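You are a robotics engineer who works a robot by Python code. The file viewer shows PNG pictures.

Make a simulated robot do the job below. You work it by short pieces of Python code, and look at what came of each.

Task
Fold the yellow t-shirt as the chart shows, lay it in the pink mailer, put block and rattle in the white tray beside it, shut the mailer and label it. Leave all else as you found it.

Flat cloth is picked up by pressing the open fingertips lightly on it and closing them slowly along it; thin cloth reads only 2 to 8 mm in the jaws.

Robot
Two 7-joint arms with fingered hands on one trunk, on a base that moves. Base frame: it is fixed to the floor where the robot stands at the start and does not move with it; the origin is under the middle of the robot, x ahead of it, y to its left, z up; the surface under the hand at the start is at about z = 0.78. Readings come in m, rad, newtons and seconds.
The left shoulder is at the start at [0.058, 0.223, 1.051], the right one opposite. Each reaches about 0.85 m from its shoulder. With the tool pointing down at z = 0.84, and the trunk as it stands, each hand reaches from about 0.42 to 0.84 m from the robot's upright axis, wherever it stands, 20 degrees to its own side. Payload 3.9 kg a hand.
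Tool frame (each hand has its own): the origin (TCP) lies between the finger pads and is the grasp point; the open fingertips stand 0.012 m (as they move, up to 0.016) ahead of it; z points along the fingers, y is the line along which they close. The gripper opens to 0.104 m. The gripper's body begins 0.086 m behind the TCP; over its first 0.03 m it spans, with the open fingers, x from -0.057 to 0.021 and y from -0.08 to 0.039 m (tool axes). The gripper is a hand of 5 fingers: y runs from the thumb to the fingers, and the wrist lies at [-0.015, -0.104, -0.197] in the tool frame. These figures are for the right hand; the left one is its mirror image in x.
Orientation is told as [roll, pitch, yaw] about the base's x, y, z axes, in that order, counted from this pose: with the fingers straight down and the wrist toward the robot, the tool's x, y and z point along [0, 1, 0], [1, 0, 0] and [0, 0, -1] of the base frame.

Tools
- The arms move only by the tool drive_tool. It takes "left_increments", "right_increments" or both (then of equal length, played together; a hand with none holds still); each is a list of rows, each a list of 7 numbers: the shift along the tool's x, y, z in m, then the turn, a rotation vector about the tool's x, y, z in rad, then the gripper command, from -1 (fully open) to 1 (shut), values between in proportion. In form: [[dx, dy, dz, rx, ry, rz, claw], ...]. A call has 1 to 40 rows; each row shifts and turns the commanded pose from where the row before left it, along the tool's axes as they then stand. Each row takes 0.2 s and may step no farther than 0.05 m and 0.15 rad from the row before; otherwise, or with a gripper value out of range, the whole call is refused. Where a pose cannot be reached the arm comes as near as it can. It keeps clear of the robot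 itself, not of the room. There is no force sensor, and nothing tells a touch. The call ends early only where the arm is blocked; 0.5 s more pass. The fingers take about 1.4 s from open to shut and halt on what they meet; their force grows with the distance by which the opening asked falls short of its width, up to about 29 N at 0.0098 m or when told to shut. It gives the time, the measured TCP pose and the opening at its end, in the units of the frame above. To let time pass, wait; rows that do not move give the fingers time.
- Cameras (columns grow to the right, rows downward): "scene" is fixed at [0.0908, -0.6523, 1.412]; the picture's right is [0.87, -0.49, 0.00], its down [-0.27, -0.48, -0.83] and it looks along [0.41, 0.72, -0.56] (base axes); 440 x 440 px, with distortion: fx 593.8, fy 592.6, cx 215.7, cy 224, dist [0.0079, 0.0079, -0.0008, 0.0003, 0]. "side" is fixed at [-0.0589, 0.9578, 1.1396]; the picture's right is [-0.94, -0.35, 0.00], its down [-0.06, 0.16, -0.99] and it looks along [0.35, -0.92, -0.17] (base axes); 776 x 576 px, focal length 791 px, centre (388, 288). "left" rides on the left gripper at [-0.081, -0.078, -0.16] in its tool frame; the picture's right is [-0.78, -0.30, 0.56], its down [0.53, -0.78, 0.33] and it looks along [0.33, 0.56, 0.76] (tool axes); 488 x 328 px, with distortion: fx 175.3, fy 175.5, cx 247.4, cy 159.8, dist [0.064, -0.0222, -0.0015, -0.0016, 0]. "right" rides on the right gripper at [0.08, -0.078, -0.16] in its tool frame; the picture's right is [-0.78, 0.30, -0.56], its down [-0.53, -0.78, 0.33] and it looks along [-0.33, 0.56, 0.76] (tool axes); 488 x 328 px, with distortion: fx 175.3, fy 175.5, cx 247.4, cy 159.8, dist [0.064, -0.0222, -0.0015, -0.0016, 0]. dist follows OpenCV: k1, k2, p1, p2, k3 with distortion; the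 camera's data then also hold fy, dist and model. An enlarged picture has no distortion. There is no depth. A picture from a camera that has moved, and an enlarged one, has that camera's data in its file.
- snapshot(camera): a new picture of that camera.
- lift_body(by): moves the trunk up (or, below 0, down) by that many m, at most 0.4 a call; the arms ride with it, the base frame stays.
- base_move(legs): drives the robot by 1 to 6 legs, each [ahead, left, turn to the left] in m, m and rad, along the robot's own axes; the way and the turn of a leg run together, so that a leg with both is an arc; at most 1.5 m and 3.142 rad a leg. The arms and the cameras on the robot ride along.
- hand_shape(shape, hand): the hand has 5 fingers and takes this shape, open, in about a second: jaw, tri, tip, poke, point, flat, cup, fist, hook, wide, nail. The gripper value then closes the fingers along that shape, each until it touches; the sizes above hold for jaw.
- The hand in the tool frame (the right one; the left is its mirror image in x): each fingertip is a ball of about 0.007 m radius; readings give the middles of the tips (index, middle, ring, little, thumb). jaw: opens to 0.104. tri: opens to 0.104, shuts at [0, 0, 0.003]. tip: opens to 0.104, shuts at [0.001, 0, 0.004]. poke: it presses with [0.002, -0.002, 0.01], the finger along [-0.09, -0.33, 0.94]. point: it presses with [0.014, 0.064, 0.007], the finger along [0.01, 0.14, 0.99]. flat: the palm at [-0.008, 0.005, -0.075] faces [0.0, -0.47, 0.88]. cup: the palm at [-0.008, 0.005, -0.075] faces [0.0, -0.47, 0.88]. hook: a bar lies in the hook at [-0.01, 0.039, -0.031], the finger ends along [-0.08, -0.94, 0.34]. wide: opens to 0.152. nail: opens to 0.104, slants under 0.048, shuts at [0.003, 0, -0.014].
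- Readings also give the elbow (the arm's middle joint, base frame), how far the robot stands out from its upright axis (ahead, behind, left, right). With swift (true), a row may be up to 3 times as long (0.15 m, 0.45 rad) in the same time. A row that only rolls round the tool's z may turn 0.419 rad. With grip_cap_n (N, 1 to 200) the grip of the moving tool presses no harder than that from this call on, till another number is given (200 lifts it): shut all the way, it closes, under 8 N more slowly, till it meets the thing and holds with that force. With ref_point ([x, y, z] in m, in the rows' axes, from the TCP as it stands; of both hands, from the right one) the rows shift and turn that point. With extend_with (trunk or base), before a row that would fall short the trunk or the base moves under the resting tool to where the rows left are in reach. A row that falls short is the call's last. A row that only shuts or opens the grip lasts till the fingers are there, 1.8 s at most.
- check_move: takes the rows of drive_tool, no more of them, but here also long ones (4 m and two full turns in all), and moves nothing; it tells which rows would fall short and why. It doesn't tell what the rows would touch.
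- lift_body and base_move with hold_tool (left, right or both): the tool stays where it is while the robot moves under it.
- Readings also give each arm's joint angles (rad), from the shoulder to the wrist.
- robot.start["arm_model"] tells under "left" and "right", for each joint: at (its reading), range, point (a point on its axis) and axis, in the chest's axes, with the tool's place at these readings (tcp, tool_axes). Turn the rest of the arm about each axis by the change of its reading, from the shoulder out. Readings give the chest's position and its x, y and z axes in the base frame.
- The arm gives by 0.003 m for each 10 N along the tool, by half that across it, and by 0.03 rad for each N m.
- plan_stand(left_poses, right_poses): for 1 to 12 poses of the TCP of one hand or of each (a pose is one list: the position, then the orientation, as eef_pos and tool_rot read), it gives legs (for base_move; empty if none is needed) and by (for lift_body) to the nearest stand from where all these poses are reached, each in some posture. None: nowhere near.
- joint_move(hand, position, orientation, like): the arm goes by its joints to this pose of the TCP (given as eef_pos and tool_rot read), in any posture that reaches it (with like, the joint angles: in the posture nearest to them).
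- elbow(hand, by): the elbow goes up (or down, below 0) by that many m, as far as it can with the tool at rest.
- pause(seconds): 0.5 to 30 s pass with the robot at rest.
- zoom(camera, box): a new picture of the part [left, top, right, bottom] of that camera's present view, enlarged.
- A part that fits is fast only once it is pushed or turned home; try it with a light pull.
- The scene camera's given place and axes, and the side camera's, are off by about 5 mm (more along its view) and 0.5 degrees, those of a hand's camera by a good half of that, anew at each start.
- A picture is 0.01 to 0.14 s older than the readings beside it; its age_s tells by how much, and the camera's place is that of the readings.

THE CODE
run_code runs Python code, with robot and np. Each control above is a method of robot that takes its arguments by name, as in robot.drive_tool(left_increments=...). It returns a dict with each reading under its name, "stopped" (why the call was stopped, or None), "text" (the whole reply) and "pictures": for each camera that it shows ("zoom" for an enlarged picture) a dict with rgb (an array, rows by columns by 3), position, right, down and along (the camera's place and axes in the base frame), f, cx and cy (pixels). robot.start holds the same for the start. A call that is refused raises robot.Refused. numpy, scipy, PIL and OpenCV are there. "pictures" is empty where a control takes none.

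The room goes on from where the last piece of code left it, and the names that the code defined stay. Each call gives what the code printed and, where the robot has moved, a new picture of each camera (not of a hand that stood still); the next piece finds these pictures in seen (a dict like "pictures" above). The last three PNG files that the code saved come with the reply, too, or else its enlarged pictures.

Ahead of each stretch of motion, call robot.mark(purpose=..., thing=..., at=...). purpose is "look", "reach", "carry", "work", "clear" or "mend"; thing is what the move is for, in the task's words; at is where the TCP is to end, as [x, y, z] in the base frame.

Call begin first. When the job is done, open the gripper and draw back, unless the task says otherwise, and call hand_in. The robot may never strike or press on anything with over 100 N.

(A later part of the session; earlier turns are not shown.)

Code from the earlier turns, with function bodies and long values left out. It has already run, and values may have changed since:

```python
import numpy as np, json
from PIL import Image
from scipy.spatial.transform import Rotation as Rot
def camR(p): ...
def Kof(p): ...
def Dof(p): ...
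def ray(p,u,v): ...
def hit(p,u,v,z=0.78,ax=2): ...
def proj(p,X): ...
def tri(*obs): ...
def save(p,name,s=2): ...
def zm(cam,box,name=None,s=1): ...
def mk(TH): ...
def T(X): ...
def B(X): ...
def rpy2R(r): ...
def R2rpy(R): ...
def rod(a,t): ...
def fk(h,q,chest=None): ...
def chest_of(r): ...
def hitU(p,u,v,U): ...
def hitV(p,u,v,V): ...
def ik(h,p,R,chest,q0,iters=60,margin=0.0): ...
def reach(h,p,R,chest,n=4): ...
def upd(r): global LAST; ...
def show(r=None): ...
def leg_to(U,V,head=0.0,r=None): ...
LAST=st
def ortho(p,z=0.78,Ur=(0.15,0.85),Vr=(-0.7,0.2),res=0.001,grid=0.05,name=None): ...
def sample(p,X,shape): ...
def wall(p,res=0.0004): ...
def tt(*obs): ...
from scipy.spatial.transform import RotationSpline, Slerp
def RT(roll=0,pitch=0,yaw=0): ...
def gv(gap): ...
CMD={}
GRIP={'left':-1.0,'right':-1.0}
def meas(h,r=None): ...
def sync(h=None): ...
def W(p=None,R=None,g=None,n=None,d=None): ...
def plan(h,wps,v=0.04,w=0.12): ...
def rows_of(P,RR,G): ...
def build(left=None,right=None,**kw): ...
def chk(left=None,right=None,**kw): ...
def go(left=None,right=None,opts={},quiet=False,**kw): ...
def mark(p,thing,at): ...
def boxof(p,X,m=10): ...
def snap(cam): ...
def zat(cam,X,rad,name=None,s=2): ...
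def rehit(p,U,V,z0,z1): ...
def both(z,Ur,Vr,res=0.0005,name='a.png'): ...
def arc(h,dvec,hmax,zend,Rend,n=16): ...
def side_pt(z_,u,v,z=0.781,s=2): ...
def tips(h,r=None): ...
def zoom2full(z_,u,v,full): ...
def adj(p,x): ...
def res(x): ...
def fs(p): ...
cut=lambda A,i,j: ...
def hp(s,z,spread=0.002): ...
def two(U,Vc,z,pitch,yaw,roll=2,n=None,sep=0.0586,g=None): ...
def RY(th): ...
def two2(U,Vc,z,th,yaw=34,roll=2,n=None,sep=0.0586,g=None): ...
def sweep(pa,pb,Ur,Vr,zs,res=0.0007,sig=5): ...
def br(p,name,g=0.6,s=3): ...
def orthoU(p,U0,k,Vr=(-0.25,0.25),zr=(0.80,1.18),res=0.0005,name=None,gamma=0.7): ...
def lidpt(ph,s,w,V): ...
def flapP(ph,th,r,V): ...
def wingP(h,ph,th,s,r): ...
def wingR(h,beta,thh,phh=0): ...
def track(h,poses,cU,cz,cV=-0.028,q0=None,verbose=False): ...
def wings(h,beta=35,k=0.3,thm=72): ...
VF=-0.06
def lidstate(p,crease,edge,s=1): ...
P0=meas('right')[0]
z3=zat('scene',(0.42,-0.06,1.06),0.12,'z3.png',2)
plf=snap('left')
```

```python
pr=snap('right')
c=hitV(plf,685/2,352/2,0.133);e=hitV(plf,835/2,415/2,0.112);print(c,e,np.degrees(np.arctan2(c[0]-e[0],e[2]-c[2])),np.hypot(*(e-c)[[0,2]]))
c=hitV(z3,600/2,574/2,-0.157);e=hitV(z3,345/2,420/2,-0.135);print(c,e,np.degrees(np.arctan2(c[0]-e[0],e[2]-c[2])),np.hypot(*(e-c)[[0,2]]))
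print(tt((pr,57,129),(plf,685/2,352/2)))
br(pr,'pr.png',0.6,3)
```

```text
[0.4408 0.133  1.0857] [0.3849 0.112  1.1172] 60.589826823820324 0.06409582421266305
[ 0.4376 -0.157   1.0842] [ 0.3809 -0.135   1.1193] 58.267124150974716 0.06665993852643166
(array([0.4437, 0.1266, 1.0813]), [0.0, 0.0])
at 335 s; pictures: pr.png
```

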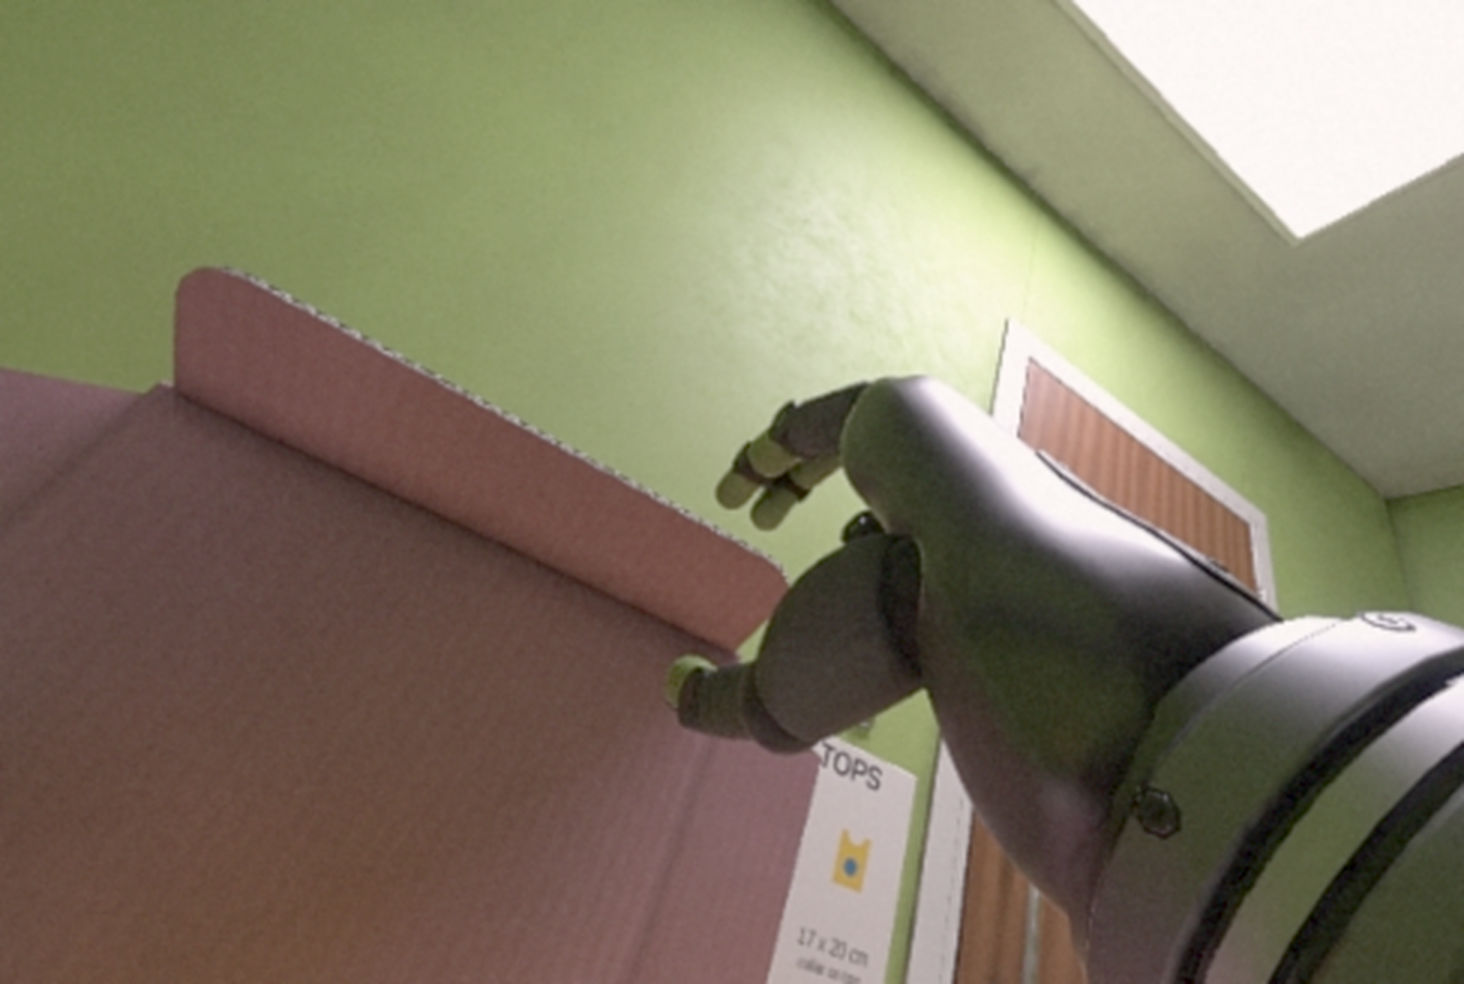

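```python
VL,VR=0.1325,-0.1455
S0,R0=0.175,0.052
def wpre(h,d):
    R=wingR(h,50,3);return wingP(h,0.5,0,S0,R0)-d*R[:,2],R
pR=[W((0.335,-0.19,1.09),RT(25,-48,-5),gv(0.05)),W((0.385,-0.27,1.095),RT(38,-14,-5)),W(*wpre('right',0.05),gv(0.045),n=3),W(*wpre('right',0.0),gv(0.03),n=3)]
nR=len(plan('right',pR)[0])-1;print(nR)
pL=[W(*wpre('left',0.05),gv(0.045),n=nR-3),W(*wpre('left',0.0),gv(0.03),n=3)]
def wfold(h):
    a=[W(wingP(h,0.5,t,S0,R0),wingR(h,50,th),n=1) for t,th in ((4,8),(11,16),(19,24),(27,32),(35,40),(43,47),(51,54),(59,60),(67,65),(75,69),(83,72),(91,74),(97,75),(101,75))]
    return a
def wlow(h):
    return [W(wingP(h,ph,101,S0,R0),wingR(h,50,75,phh),n=1) for ph,phh in ((3,3),(8,8),(14,14),(20,20),(26,25),(32,30),(38,34),(44,37),(50,39),(55,40),(59,40),(61,40))]
chk(left=pL,right=pR)
chk(left=[W(*wpre('left',0),n=1)]+wfold('left')+wlow('left'),right=[W((0.385,-0.27,1.095),RT(38,-14,-5),n=3),W(*wpre('right',0),n=1)]+wfold('right')+wlow('right'))
```

```text
18
left_increments 18 max 0.021 0.018
right_increments 18 max 0.0315 0.112
every row is in reach
left fingertips at the last pose, as now bent (base frame): [[0.505, 0.005, 1.036], [0.509, 0.018, 1.024], [0.488, 0.077, 1.06], [0.491, 0.09, 1.057], [0.448, 0.03, 1.031]]
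right fingertips at the last pose, as now bent (base frame): [[0.385, -0.341, 1.035], [0.38, -0.354, 1.025], [0.322, -0.384, 1.058], [0.316, -0.395, 1.056], [0.317, -0.32, 1.03]]
left_increments 30 max 0.0647 0.264
right_increments 30 max 0.1204 0.434
every row is in reach
left fingertips at the last pose, as now bent (base frame): [[0.311, 0.045, 0.911], [0.31, 0.049, 0.894], [0.238, 0.051, 0.883], [0.232, 0.056, 0.872], [0.278, -0.004, 0.892]]
right fingertips at the last pose, as now bent (base frame): [[0.205, -0.252, 0.911], [0.201, -0.254, 0.895], [0.147, -0.205, 0.882], [0.138, -0.204, 0.873], [0.213, -0.183, 0.891]]
at 335 s; pictures: scene, side
```

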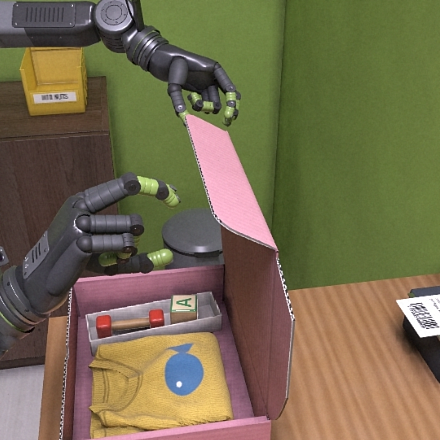

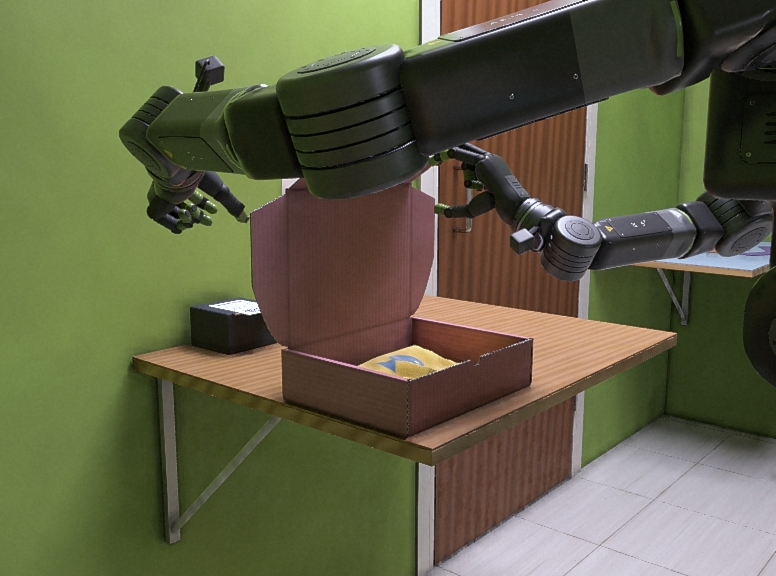

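```python
R0=0.048
pR=[W((0.335,-0.19,1.09),RT(25,-48,-5),gv(0.05)),W((0.385,-0.27,1.095),RT(38,-14,-5)),W(*wpre('right',0.055),gv(0.045),n=3),W(*wpre('right',0.0),gv(0.03),n=3)]
nR=len(plan('right',pR)[0])-1
pL=[W(*wpre('left',0.055),gv(0.045),n=nR-3),W(*wpre('left',0.0),gv(0.03),n=3)]
mark('reach','side wings of the mailer lid',wpre('right',0)[0])
go(left=pL,right=pR)
zL=zat('left',meas('left')[0]+[0,-0.02,0],0.085,'zL.png',2);br(zL,'zL.png',0.65,2)
zR=zat('right',meas('right')[0]+[0,0.02,0],0.085,'zR.png',2);br(zR,'zR.png',0.65,2)
pr=snap('right');plf=snap('left')
a=orthoU(plf,0.4435,-0.008);b=orthoU(pr,0.4435,-0.008)
Image.fromarray(np.hstack([a,b])).save('lid.png')
```

```text
left at [0.4432 0.1801 1.0333] err [-0.0013 -0.0004  0.0013] rot err [-0.0039 -0.0002 -0.0038] gap 0.0303 elb [0.0496 0.4292 1.185 ]
right at [ 0.4432 -0.1943  1.032 ] err [-0.0013 -0.0008  0.    ] rot err [ 0.0018 -0.0021 -0.0001] gap 0.0303 elb [ 0.0638 -0.4606  1.239 ]
at 340 s; pictures: scene, right, left, side, zL.png, zR.png, lid.png
```

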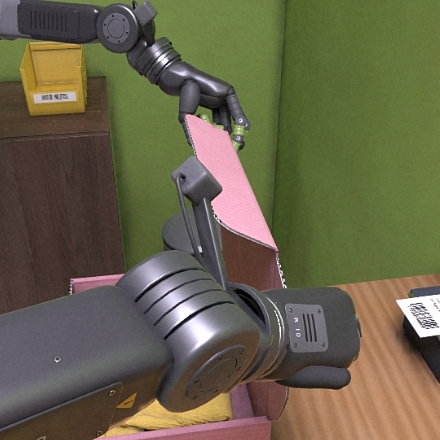

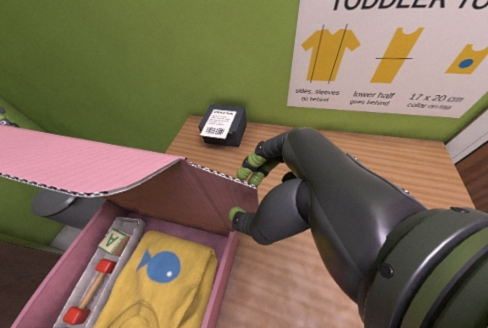

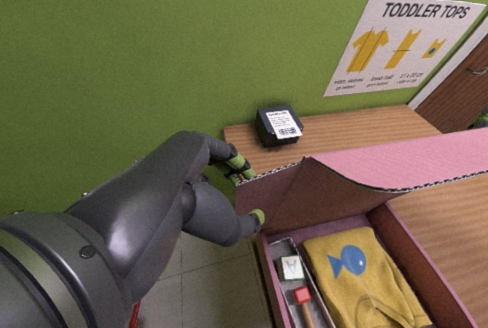

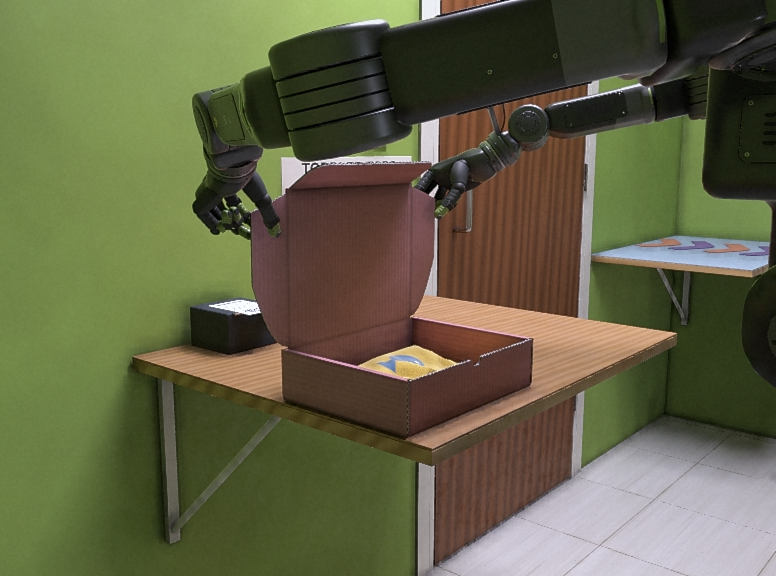

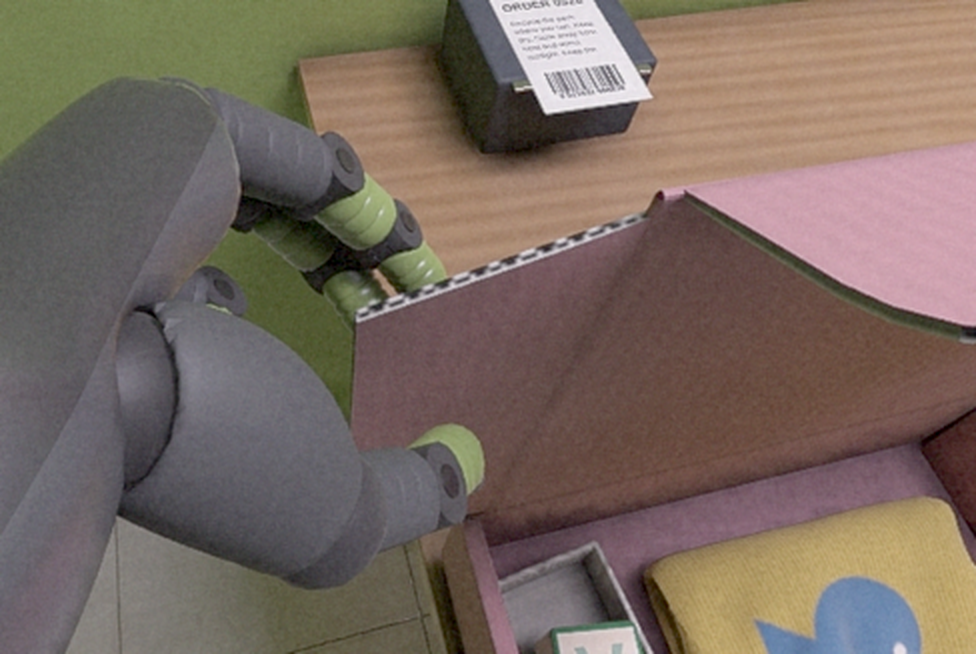

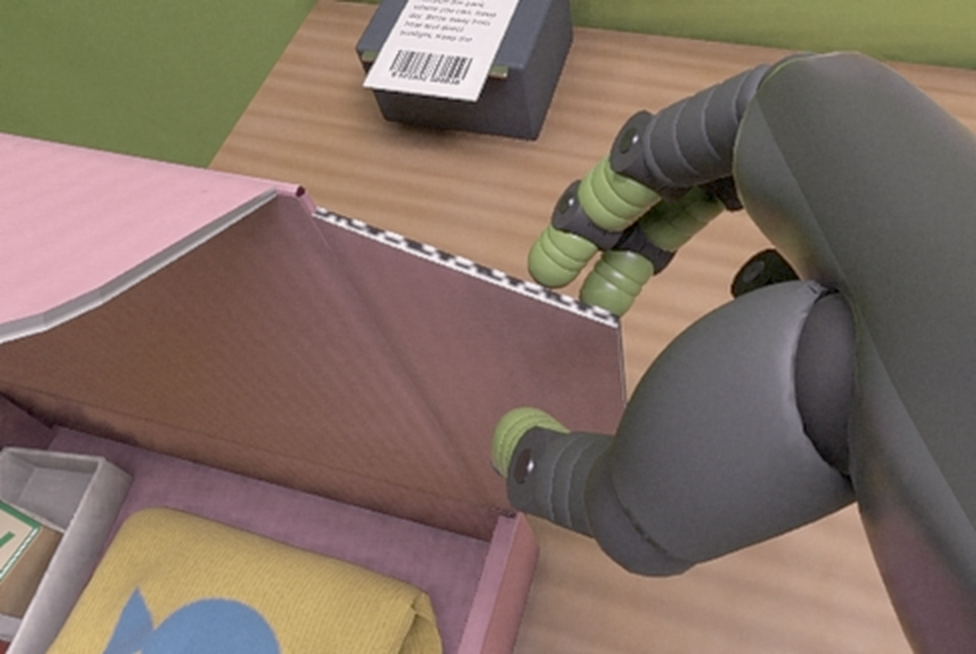

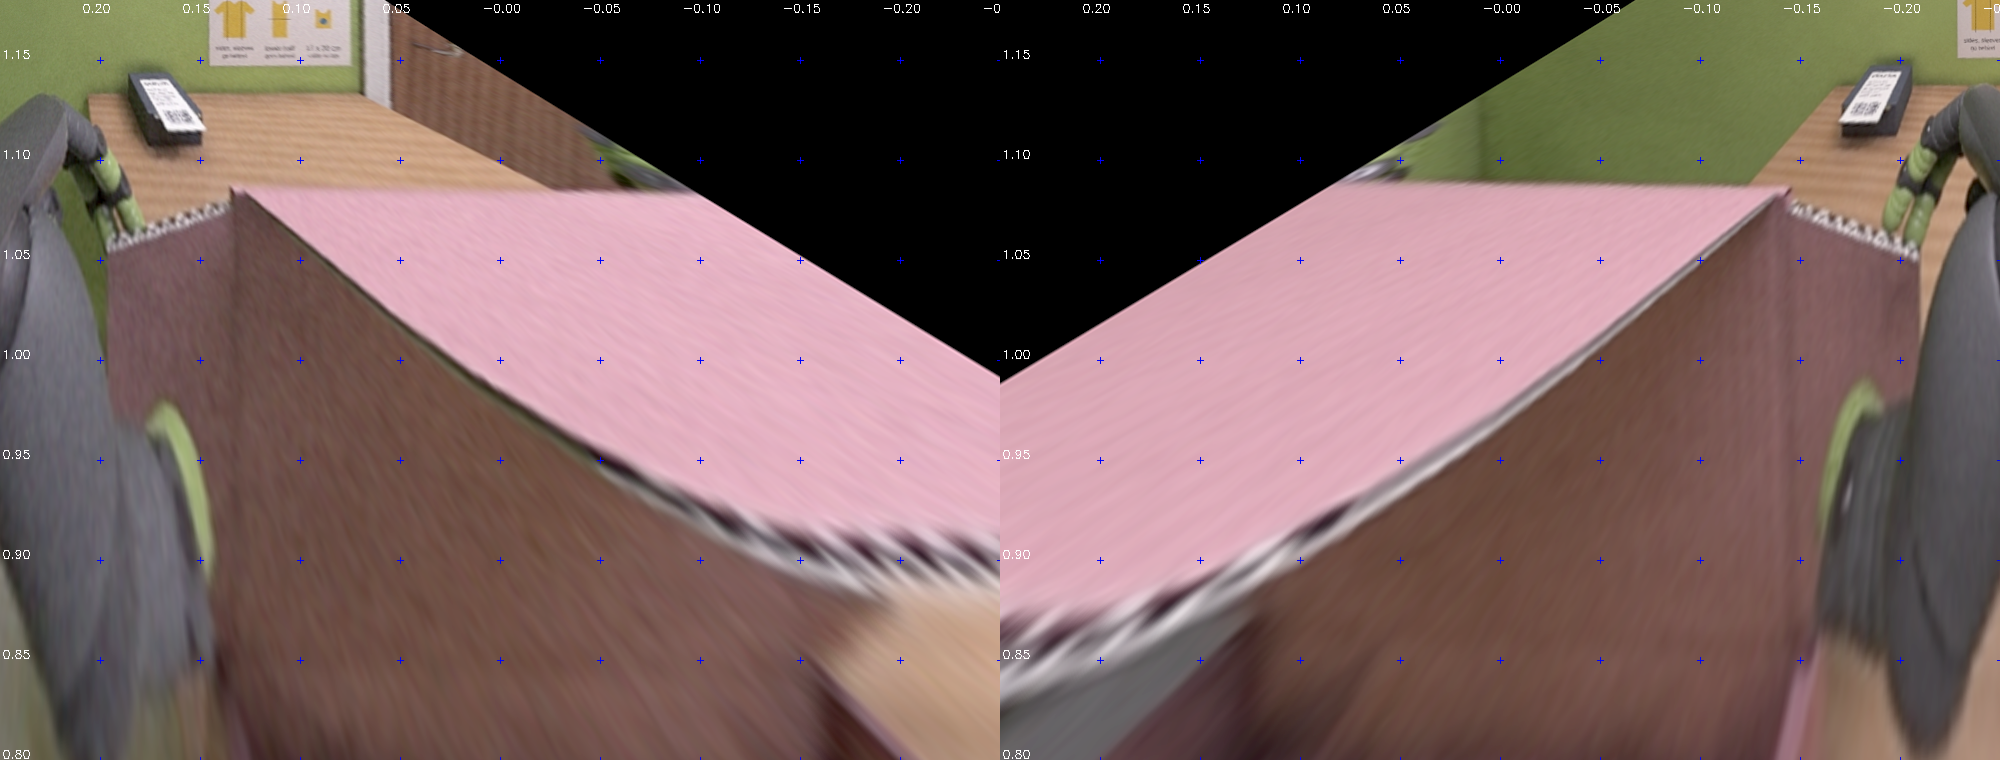

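```python
VL,VR=0.133,-0.145
chk(left=wfold('left')+wlow('left'),right=wfold('right')+wlow('right'))
go(left=[W(g=1.0,n=1)],right=[W(g=1.0,n=1)],opts=dict(grip_cap_n=6))
for h in ('left','right'): print(np.round(LAST[h+'_fingertips'],4).tolist())
mark('work','side wings of the mailer lid',wingP('right',0.5,101,S0,R0))
go(left=wfold('left')[:7],right=wfold('right')[:7])
for h in ('left','right'): print(np.round(LAST[h+'_fingertips'],4).tolist(),LAST[h+'_joint angles'])
```

```text
left_increments 26 max 0.019 0.14
right_increments 26 max 0.019 0.14
every row is in reach
left fingertips at the last pose, as now bent (base frame): [[0.309, 0.039, 0.913], [0.308, 0.043, 0.896], [0.241, 0.051, 0.886], [0.235, 0.056, 0.876], [0.285, 0.003, 0.897]]
right fingertips at the last pose, as now bent (base frame): [[0.209, -0.24, 0.912], [0.205, -0.242, 0.895], [0.148, -0.206, 0.886], [0.14, -0.205, 0.876], [0.213, -0.197, 0.896]]
left at [0.4425 0.1794 1.033 ] err [-0.002  -0.0011  0.001 ] rot err [-0.0039 -0.0002 -0.0038] gap 0.0015 elb [0.0492 0.4301 1.185 ]
right at [ 0.4424 -0.1943  1.0324] err [-0.0021 -0.0008  0.0004] rot err [ 0.0018 -0.0021 -0.0001] gap 0.0 elb [ 0.0641 -0.4616  1.239 ]
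[[-0.009, 0.005, 0.003], [0.0096, 0.0067, 0.0032], [0.0245, -0.0071, -0.0634], [0.036, -0.007, -0.0674], [0.0, -0.0085, 0.0017]]
[[0.0092, 0.0038, 0.0048], [-0.009, 0.0047, 0.0031], [-0.0245, -0.0068, -0.0636], [-0.0358, -0.0064, -0.0688], [-0.0005, -0.0102, 0.003]]
left at [0.4056 0.1686 1.0349] err [-0.0016  0.0053  0.0032] rot err [ 0.0086 -0.0085  0.0091] gap 0.0007 elb [0.0568 0.4116 1.16  ]
right at [ 0.4048 -0.1823  1.0331] err [-0.0024 -0.0071  0.0014] rot err [ 0.0004 -0.0057 -0.0119] gap 0.0007 elb [ 0.0813 -0.4384  1.222 ]
[[-0.009, 0.005, 0.003], [0.0084, 0.0134, 0.005], [0.0241, -0.0046, -0.0642], [0.0375, -0.0046, -0.0708], [0.0034, -0.005, 0.002]] [1.145, 0.723, -1.279, 1.817, 0.372, -1.384, 2.272]
[[0.0083, 0.0031, 0.0042], [-0.0078, 0.0098, 0.006], [-0.0241, -0.0041, -0.0656], [-0.0373, -0.0048, -0.0705], [-0.0032, -0.0075, 0.0009]] [1.426, 0.719, -1.655, 1.82, 0.483, -1.323, 2.52]
at 345 s; pictures: scene, right, left, side
```

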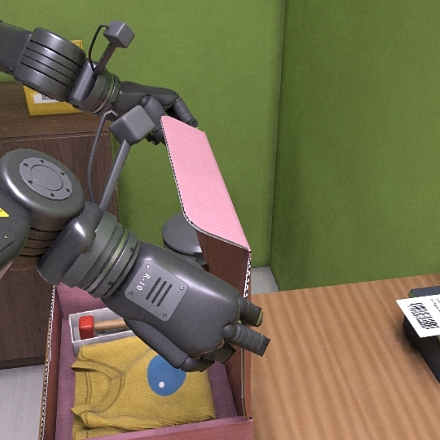

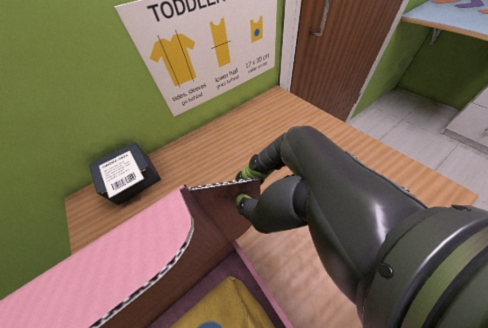

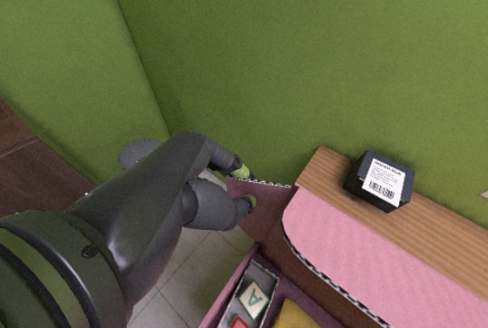

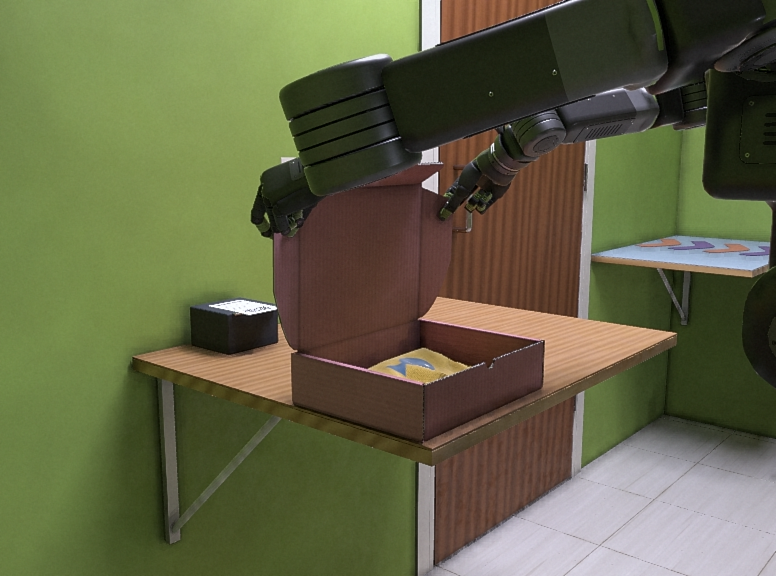

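```python
pr=snap('right');plf=snap('left');ps=snap('scene');pd=snap('side')
zL=zat('left',meas('left')[0]+[0,-0.02,0],0.085);br(zL,'zL.png',0.65,2)
zR=zat('right',meas('right')[0]+[0,0.02,0],0.085);br(zR,'zR.png',0.65,2)
zS=zat('side',(0.33,0.0,0.92),0.2);br(zS,'zS.png',0.65,2)
```

```text
at 345 s; pictures: zL.png, zR.png, zS.png
```

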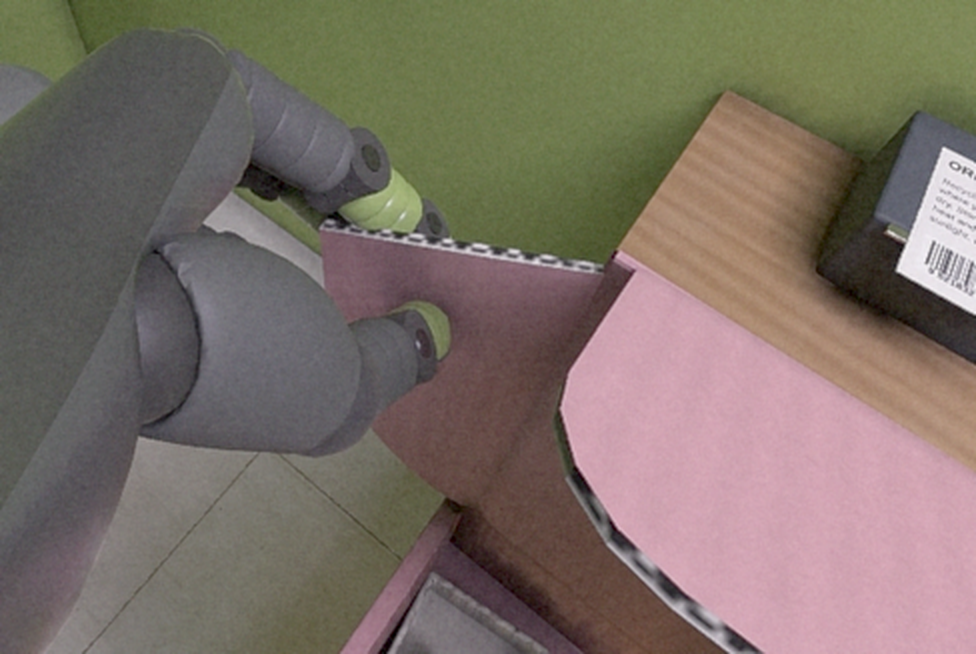

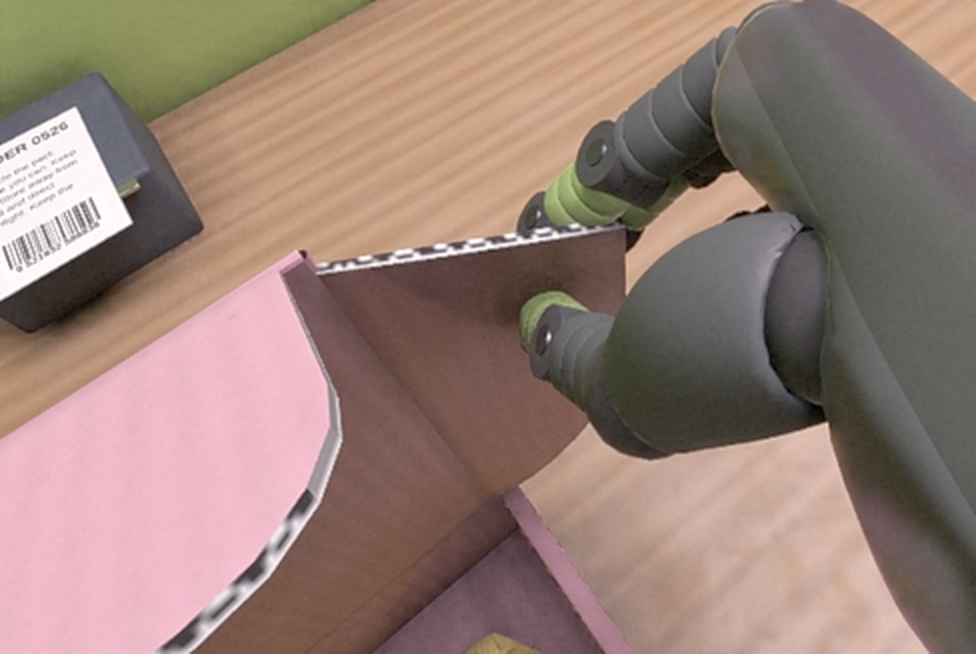

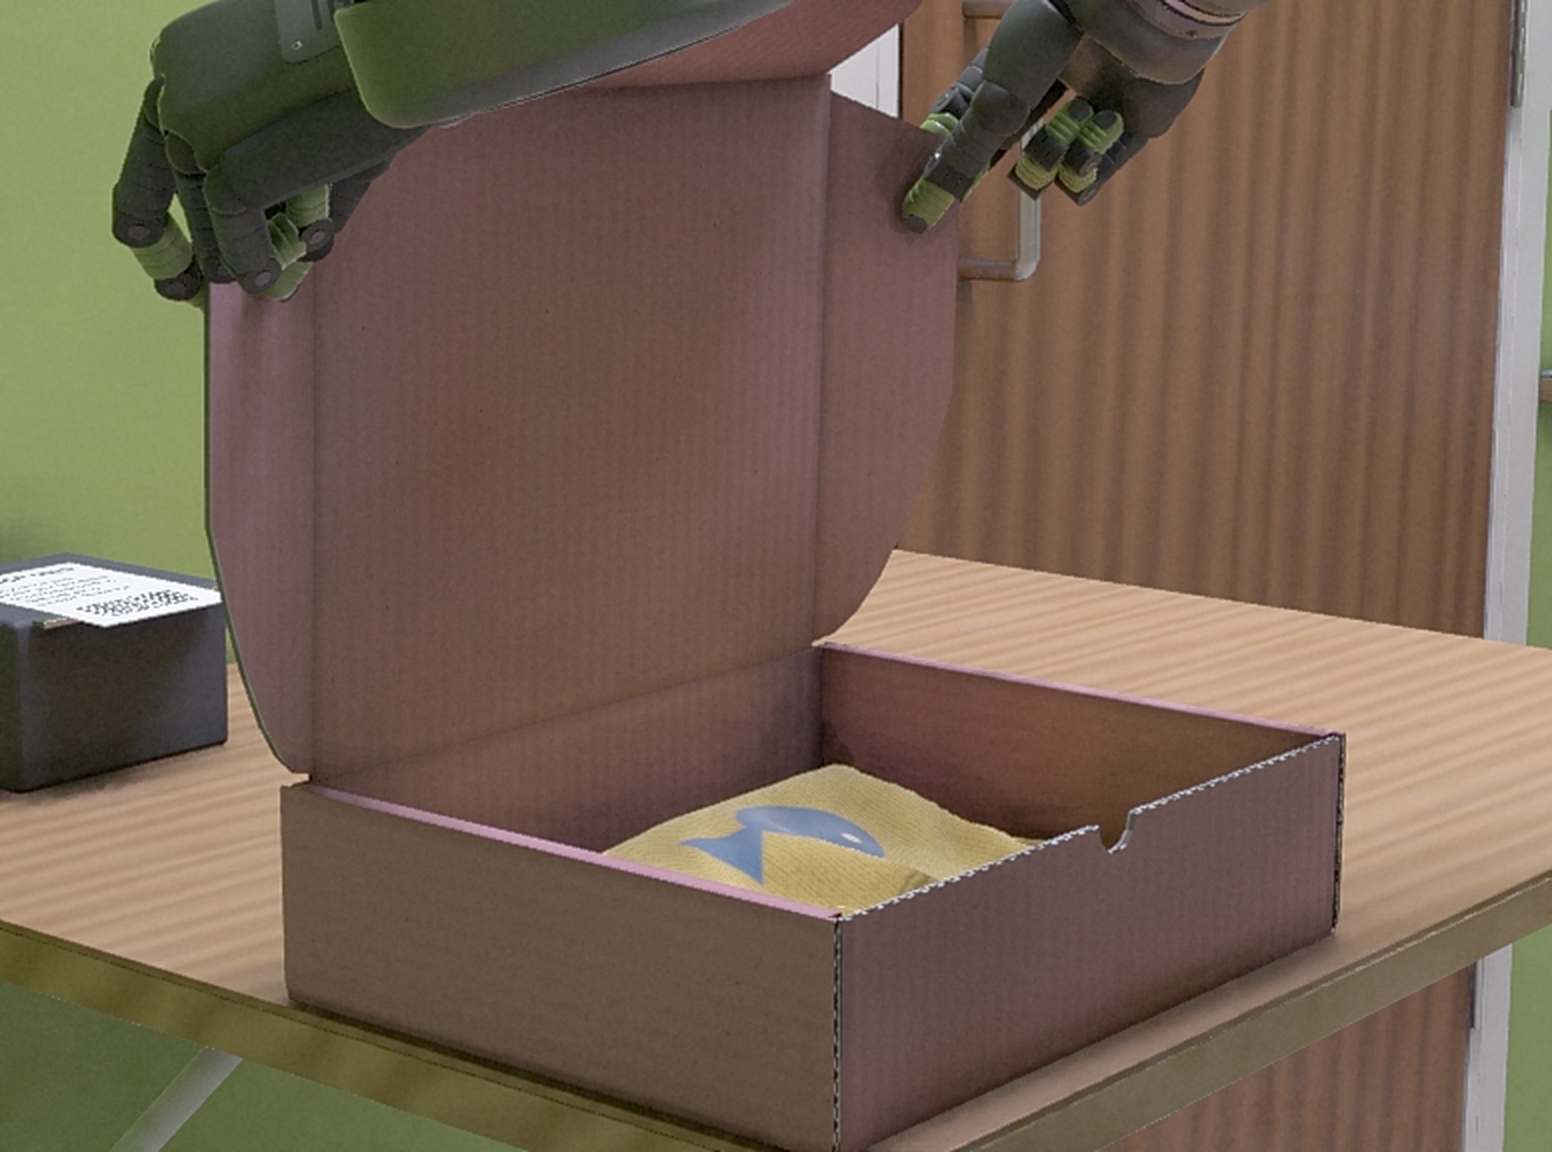

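```python
a=T(hit(zL,618/2,255/2,1.087));b=T(hit(zL,322/2,225/2,1.056));print(a,b,np.degrees(np.arctan2(a[0]-b[0],b[1]-a[1])),np.linalg.norm((a-b)[:2]))
a=T(hit(zR,303/2,256/2,1.087));b=T(hit(zR,622/2,228/2,1.056));print(a,b,np.degrees(np.arctan2(a[0]-b[0],a[1]-b[1])),np.linalg.norm((a-b)[:2]))
print('hinge L',T(hit(zL,450/2,503/2,0.855)),'hinge R',T(hit(zR,512/2,490/2,0.855)))
for nm,uv,z in [('FL top',(838,918),0.853),('FR top',(1342,735),0.853),('BL top',(283,787),0.853),('BL bot',(287,997),0.78),('FR bot',(1337,935),0.78)]:
    print(nm,T(hit(fs(zS),uv[0]/2,uv[1]/2,z)))
print(T(hit(ps,54,285,0.853)),T(hit(ps,71,279,0.853)))
print(tips('left'));print(tips('right'))
```

```text
[0.4094 0.1324 1.087 ] [0.3931 0.1923 1.056 ] 15.216561156818843 0.062059122265784944
[ 0.4138 -0.1388  1.087 ] [ 0.3949 -0.1993  1.056 ] 17.35468701403558 0.0633259222554215
hinge L [0.4127 0.1418 0.855 ] hinge R [ 0.4186 -0.1507  0.855 ]
FL top [0.1961 0.1362 0.853 ]
FR top [ 0.1943 -0.159   0.853 ]
BL top [0.4336 0.1382 0.853 ]
BL bot [0.4303 0.1417 0.78  ]
FR bot [ 0.1903 -0.153   0.78  ]
[0.1869 0.1197 0.853 ] [0.211  0.1296 0.853 ]
[[0.4156 0.1675 1.0385]
 [0.4108 0.1814 1.0258]
 [0.354  0.1992 1.0684]
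 [0.3422 0.2076 1.0648]
 [0.4016 0.1653 1.0311]]
[[ 0.4139 -0.1796  1.0353]
 [ 0.4088 -0.1915  1.0235]
 [ 0.3527 -0.214   1.0676]
 [ 0.3415 -0.2211  1.0628]
 [ 0.3989 -0.1772  1.0303]]
at 345 s; pictures: none, as the robot has not moved
```

```python
go(left=[W(g=1.0,n=3)],right=[W(g=1.0,n=3)],opts=dict(grip_cap_n=16))
def wstate():
    global zL,zR,zS
    for h in ('left','right'): print(np.round(LAST[h+'_fingertips'],4).tolist(),LAST[h+'_joint angles'])
    zL=zat('left',meas('left')[0]+[0,-0.02,0],0.085);br(zL,'zL.png',0.65,2)
    zR=zat('right',meas('right')[0]+[0,0.02,0],0.085);br(zR,'zR.png',0.65,2)
    zS=zat('side',(0.33,0.0,0.92),0.2);br(zS,'zS.png',0.65,2)
wstate()
```

```text
left at [0.4048 0.1643 1.0361] err [-0.0024  0.0011  0.0044] rot err [ 0.0044 -0.0092  0.0021] gap 0.0011 elb [0.0576 0.4097 1.16  ]
right at [ 0.4046 -0.1802  1.0336] err [-0.0026 -0.005   0.0019] rot err [ 0.0027 -0.009  -0.0089] gap 0.0004 elb [ 0.0828 -0.4368  1.222 ]
[[-0.0078, 0.0038, 0.0042], [0.0139, 0.007, 0.0038], [0.0241, -0.0046, -0.0642], [0.0375, -0.0046, -0.0708], [0.0017, -0.0072, 0.0022]] [1.145, 0.719, -1.278, 1.819, 0.375, -1.384, 2.272]
[[0.0096, 0.0023, 0.0043], [-0.0094, 0.0082, 0.0049], [-0.0257, -0.0048, -0.0663], [-0.0369, -0.0062, -0.071], [-0.0026, -0.0064, 0.0006]] [1.426, 0.714, -1.655, 1.819, 0.482, -1.323, 2.52]
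at 346 s; pictures: scene, side, zL.png, zR.png, zS.png
```

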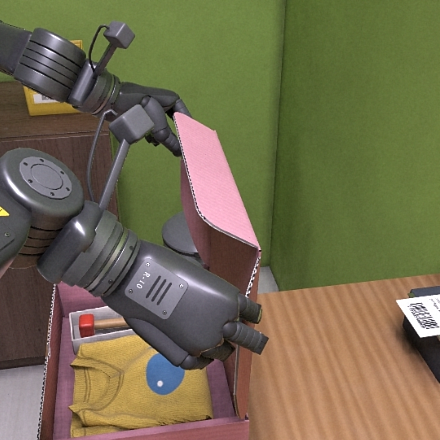

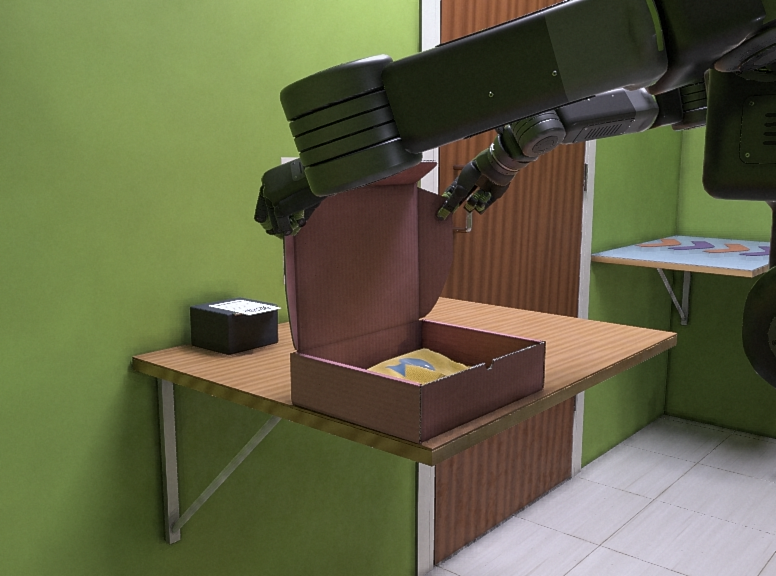

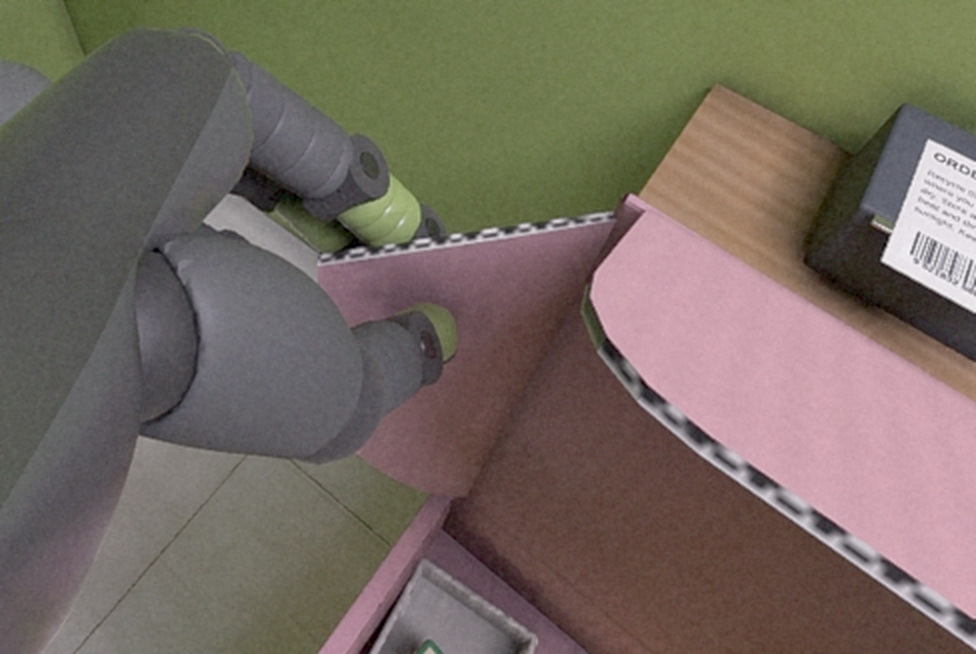

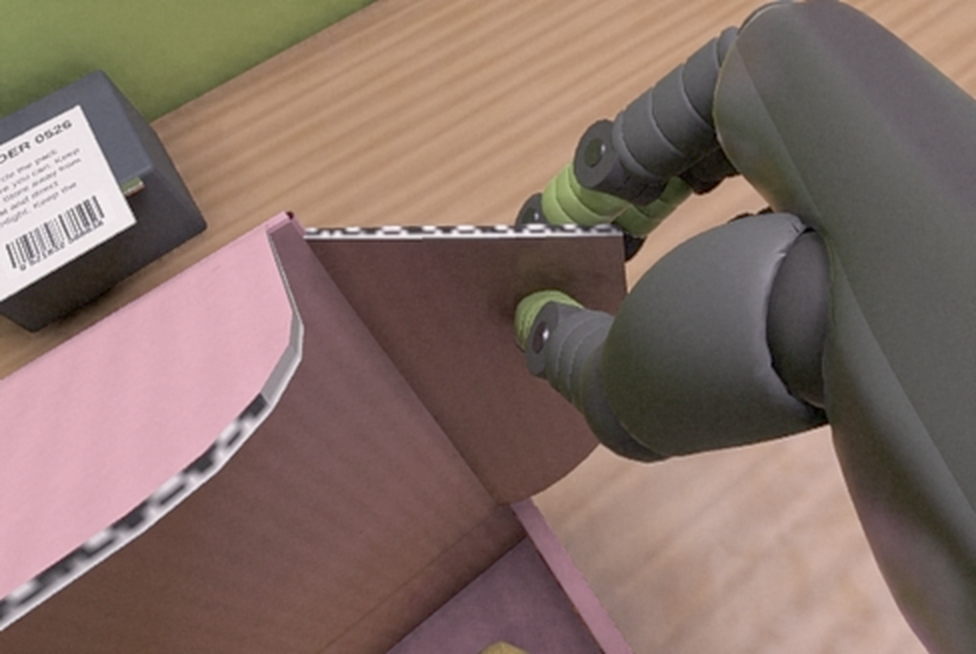

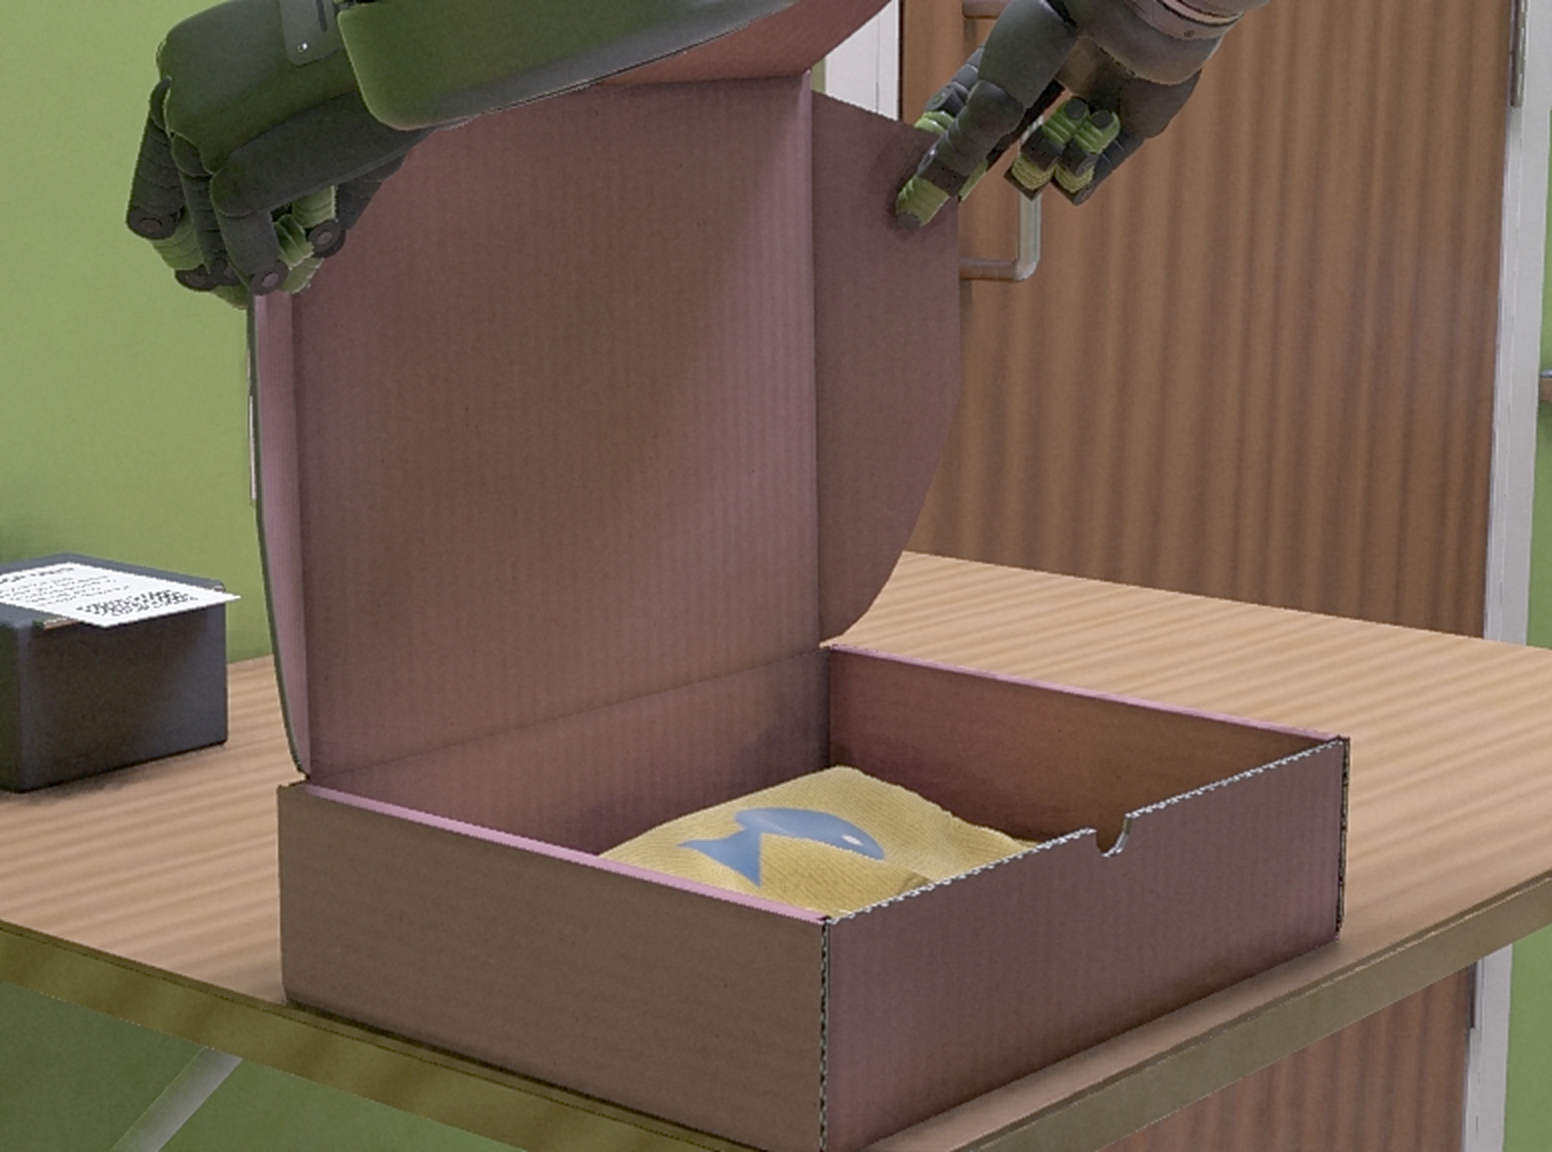

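```python
aL=T(hit(zL,628/2,200/2,1.087));b=T(hit(zL,320/2,262/2,1.056));print(aL,b,np.degrees(np.arctan2(aL[0]-b[0],b[1]-aL[1])),np.linalg.norm((aL-b)[:2]))
aR=T(hit(zR,291/2,217/2,1.087));b=T(hit(zR,622/2,232/2,1.056));print(aR,b,np.degrees(np.arctan2(aR[0]-b[0],aR[1]-b[1])),np.linalg.norm((aR-b)[:2]))
print('hinge L',T(hit(zL,443/2,500/2,0.855)),'hinge R',T(hit(zR,520/2,502/2,0.855)))
for nm,uv,z in [('FL top',(825,922),0.853),('FR top',(1346,738),0.853),('BL top',(279,787),0.853),('BL bot',(283,997),0.78),('FR bot',(1341,937),0.78)]:
    print(nm,T(hit(fs(zS),uv[0]/2,uv[1]/2,z)))
print(tt((zL,628/2,200/2),(snap('scene'),215,131)),tt((zR,291/2,217/2),(fs(zS),808/2,72/2)),tt((zR,622/2,232/2),(fs(zS),957/2,140/2)))
print(tips('left'));print(tips('right'))
```

```text
[0.4215 0.1334 1.087 ] [0.3853 0.1828 1.056 ] 36.23589989459674 0.061260673942718384
[ 0.4235 -0.1386  1.087 ] [ 0.3947 -0.1964  1.056 ] 26.461958918527824 0.06458284331880747
hinge L [0.411  0.1405 0.855 ] hinge R [ 0.4137 -0.1489  0.855 ]
FL top [0.1966 0.1418 0.853 ]
FR top [ 0.191  -0.1559  0.853 ]
BL top [0.4347 0.1391 0.853 ]
BL bot [0.4313 0.1426 0.78  ]
FR bot [ 0.188  -0.1518  0.78  ]
(array([0.4297, 0.134 , 1.0746]), [0.0014, 0.0014]) (array([ 0.4253, -0.1383,  1.0854]), [0.0004, 0.0004]) (array([ 0.3945, -0.1956,  1.0575]), [0.0005, 0.0005])
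[[0.414  0.1623 1.038 ]
 [0.4023 0.1749 1.0243]
 [0.3534 0.1955 1.0695]
 [0.3416 0.204  1.0658]
 [0.4007 0.1584 1.0333]]
[[ 0.4141 -0.1762  1.0366]
 [ 0.4061 -0.1892  1.0238]
 [ 0.3507 -0.2126  1.0673]
 [ 0.3405 -0.2182  1.0636]
 [ 0.3996 -0.1759  1.0314]]
at 346 s; pictures: none, as the robot has not moved
```

```python
def seg(h,p1,R1,n):
    p0,Ra=CMD[h];s=np.linspace(0,1,n+1);e=(1-np.cos(np.pi*s))/2*0.5+s*0.5
    return p0+np.outer(e,np.array(p1)-p0),Slerp([0,1],Rot.from_matrix([Ra,R1]))(e).as_matrix(),np.full(n+1,GRIP[h])
a=seg('left',(0.413,0.137,1.031),wingR('left',50,72),6);b=seg('right',(0.405,-0.163,1.031),wingR('right',50,72),6)
chk(left=a,right=b)
go(left=a,right=b)
wstate()
```

```text
left_increments 6 max 0.0056 0.065
right_increments 6 max 0.0026 0.065
every row is in reach
left fingertips at the last pose, as now bent (base frame): [[0.443, -0.014, 1.035], [0.436, -0.005, 1.026], [0.382, 0.023, 1.066], [0.371, 0.03, 1.063], [0.431, -0.018, 1.031]]
right fingertips at the last pose, as now bent (base frame): [[0.333, -0.293, 1.034], [0.32, -0.298, 1.022], [0.262, -0.283, 1.066], [0.25, -0.282, 1.062], [0.323, -0.283, 1.029]]
left at [0.4115 0.1393 1.0351] err [-0.0015  0.0023  0.0041] rot err [ 0.004  -0.0106  0.0109] gap 0.0007 elb [0.0965 0.343  1.148 ]
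right at [ 0.4031 -0.1655  1.0344] err [-0.0019 -0.0025  0.0034] rot err [ 0.0033 -0.0103 -0.0038] gap 0.0 elb [ 0.1139 -0.3841  1.213 ]
[[-0.0093, 0.0059, 0.004], [0.0094, 0.0039, 0.0012], [0.0241, -0.0046, -0.0642], [0.0375, -0.0046, -0.0708], [-0.0031, -0.0072, 0.0032]] [1.162, 0.48, -1.292, 1.677, 0.284, -1.726, 2.496]
[[0.0071, 0.0025, 0.0037], [-0.0073, 0.0056, 0.0029], [-0.0257, -0.0048, -0.0663], [-0.0369, -0.0062, -0.071], [0.0003, -0.008, 0.0017]] [1.408, 0.525, -1.625, 1.723, 0.508, -1.655, 2.738]
at 348 s; pictures: scene, right, left, side, zL.png, zR.png, zS.png
```

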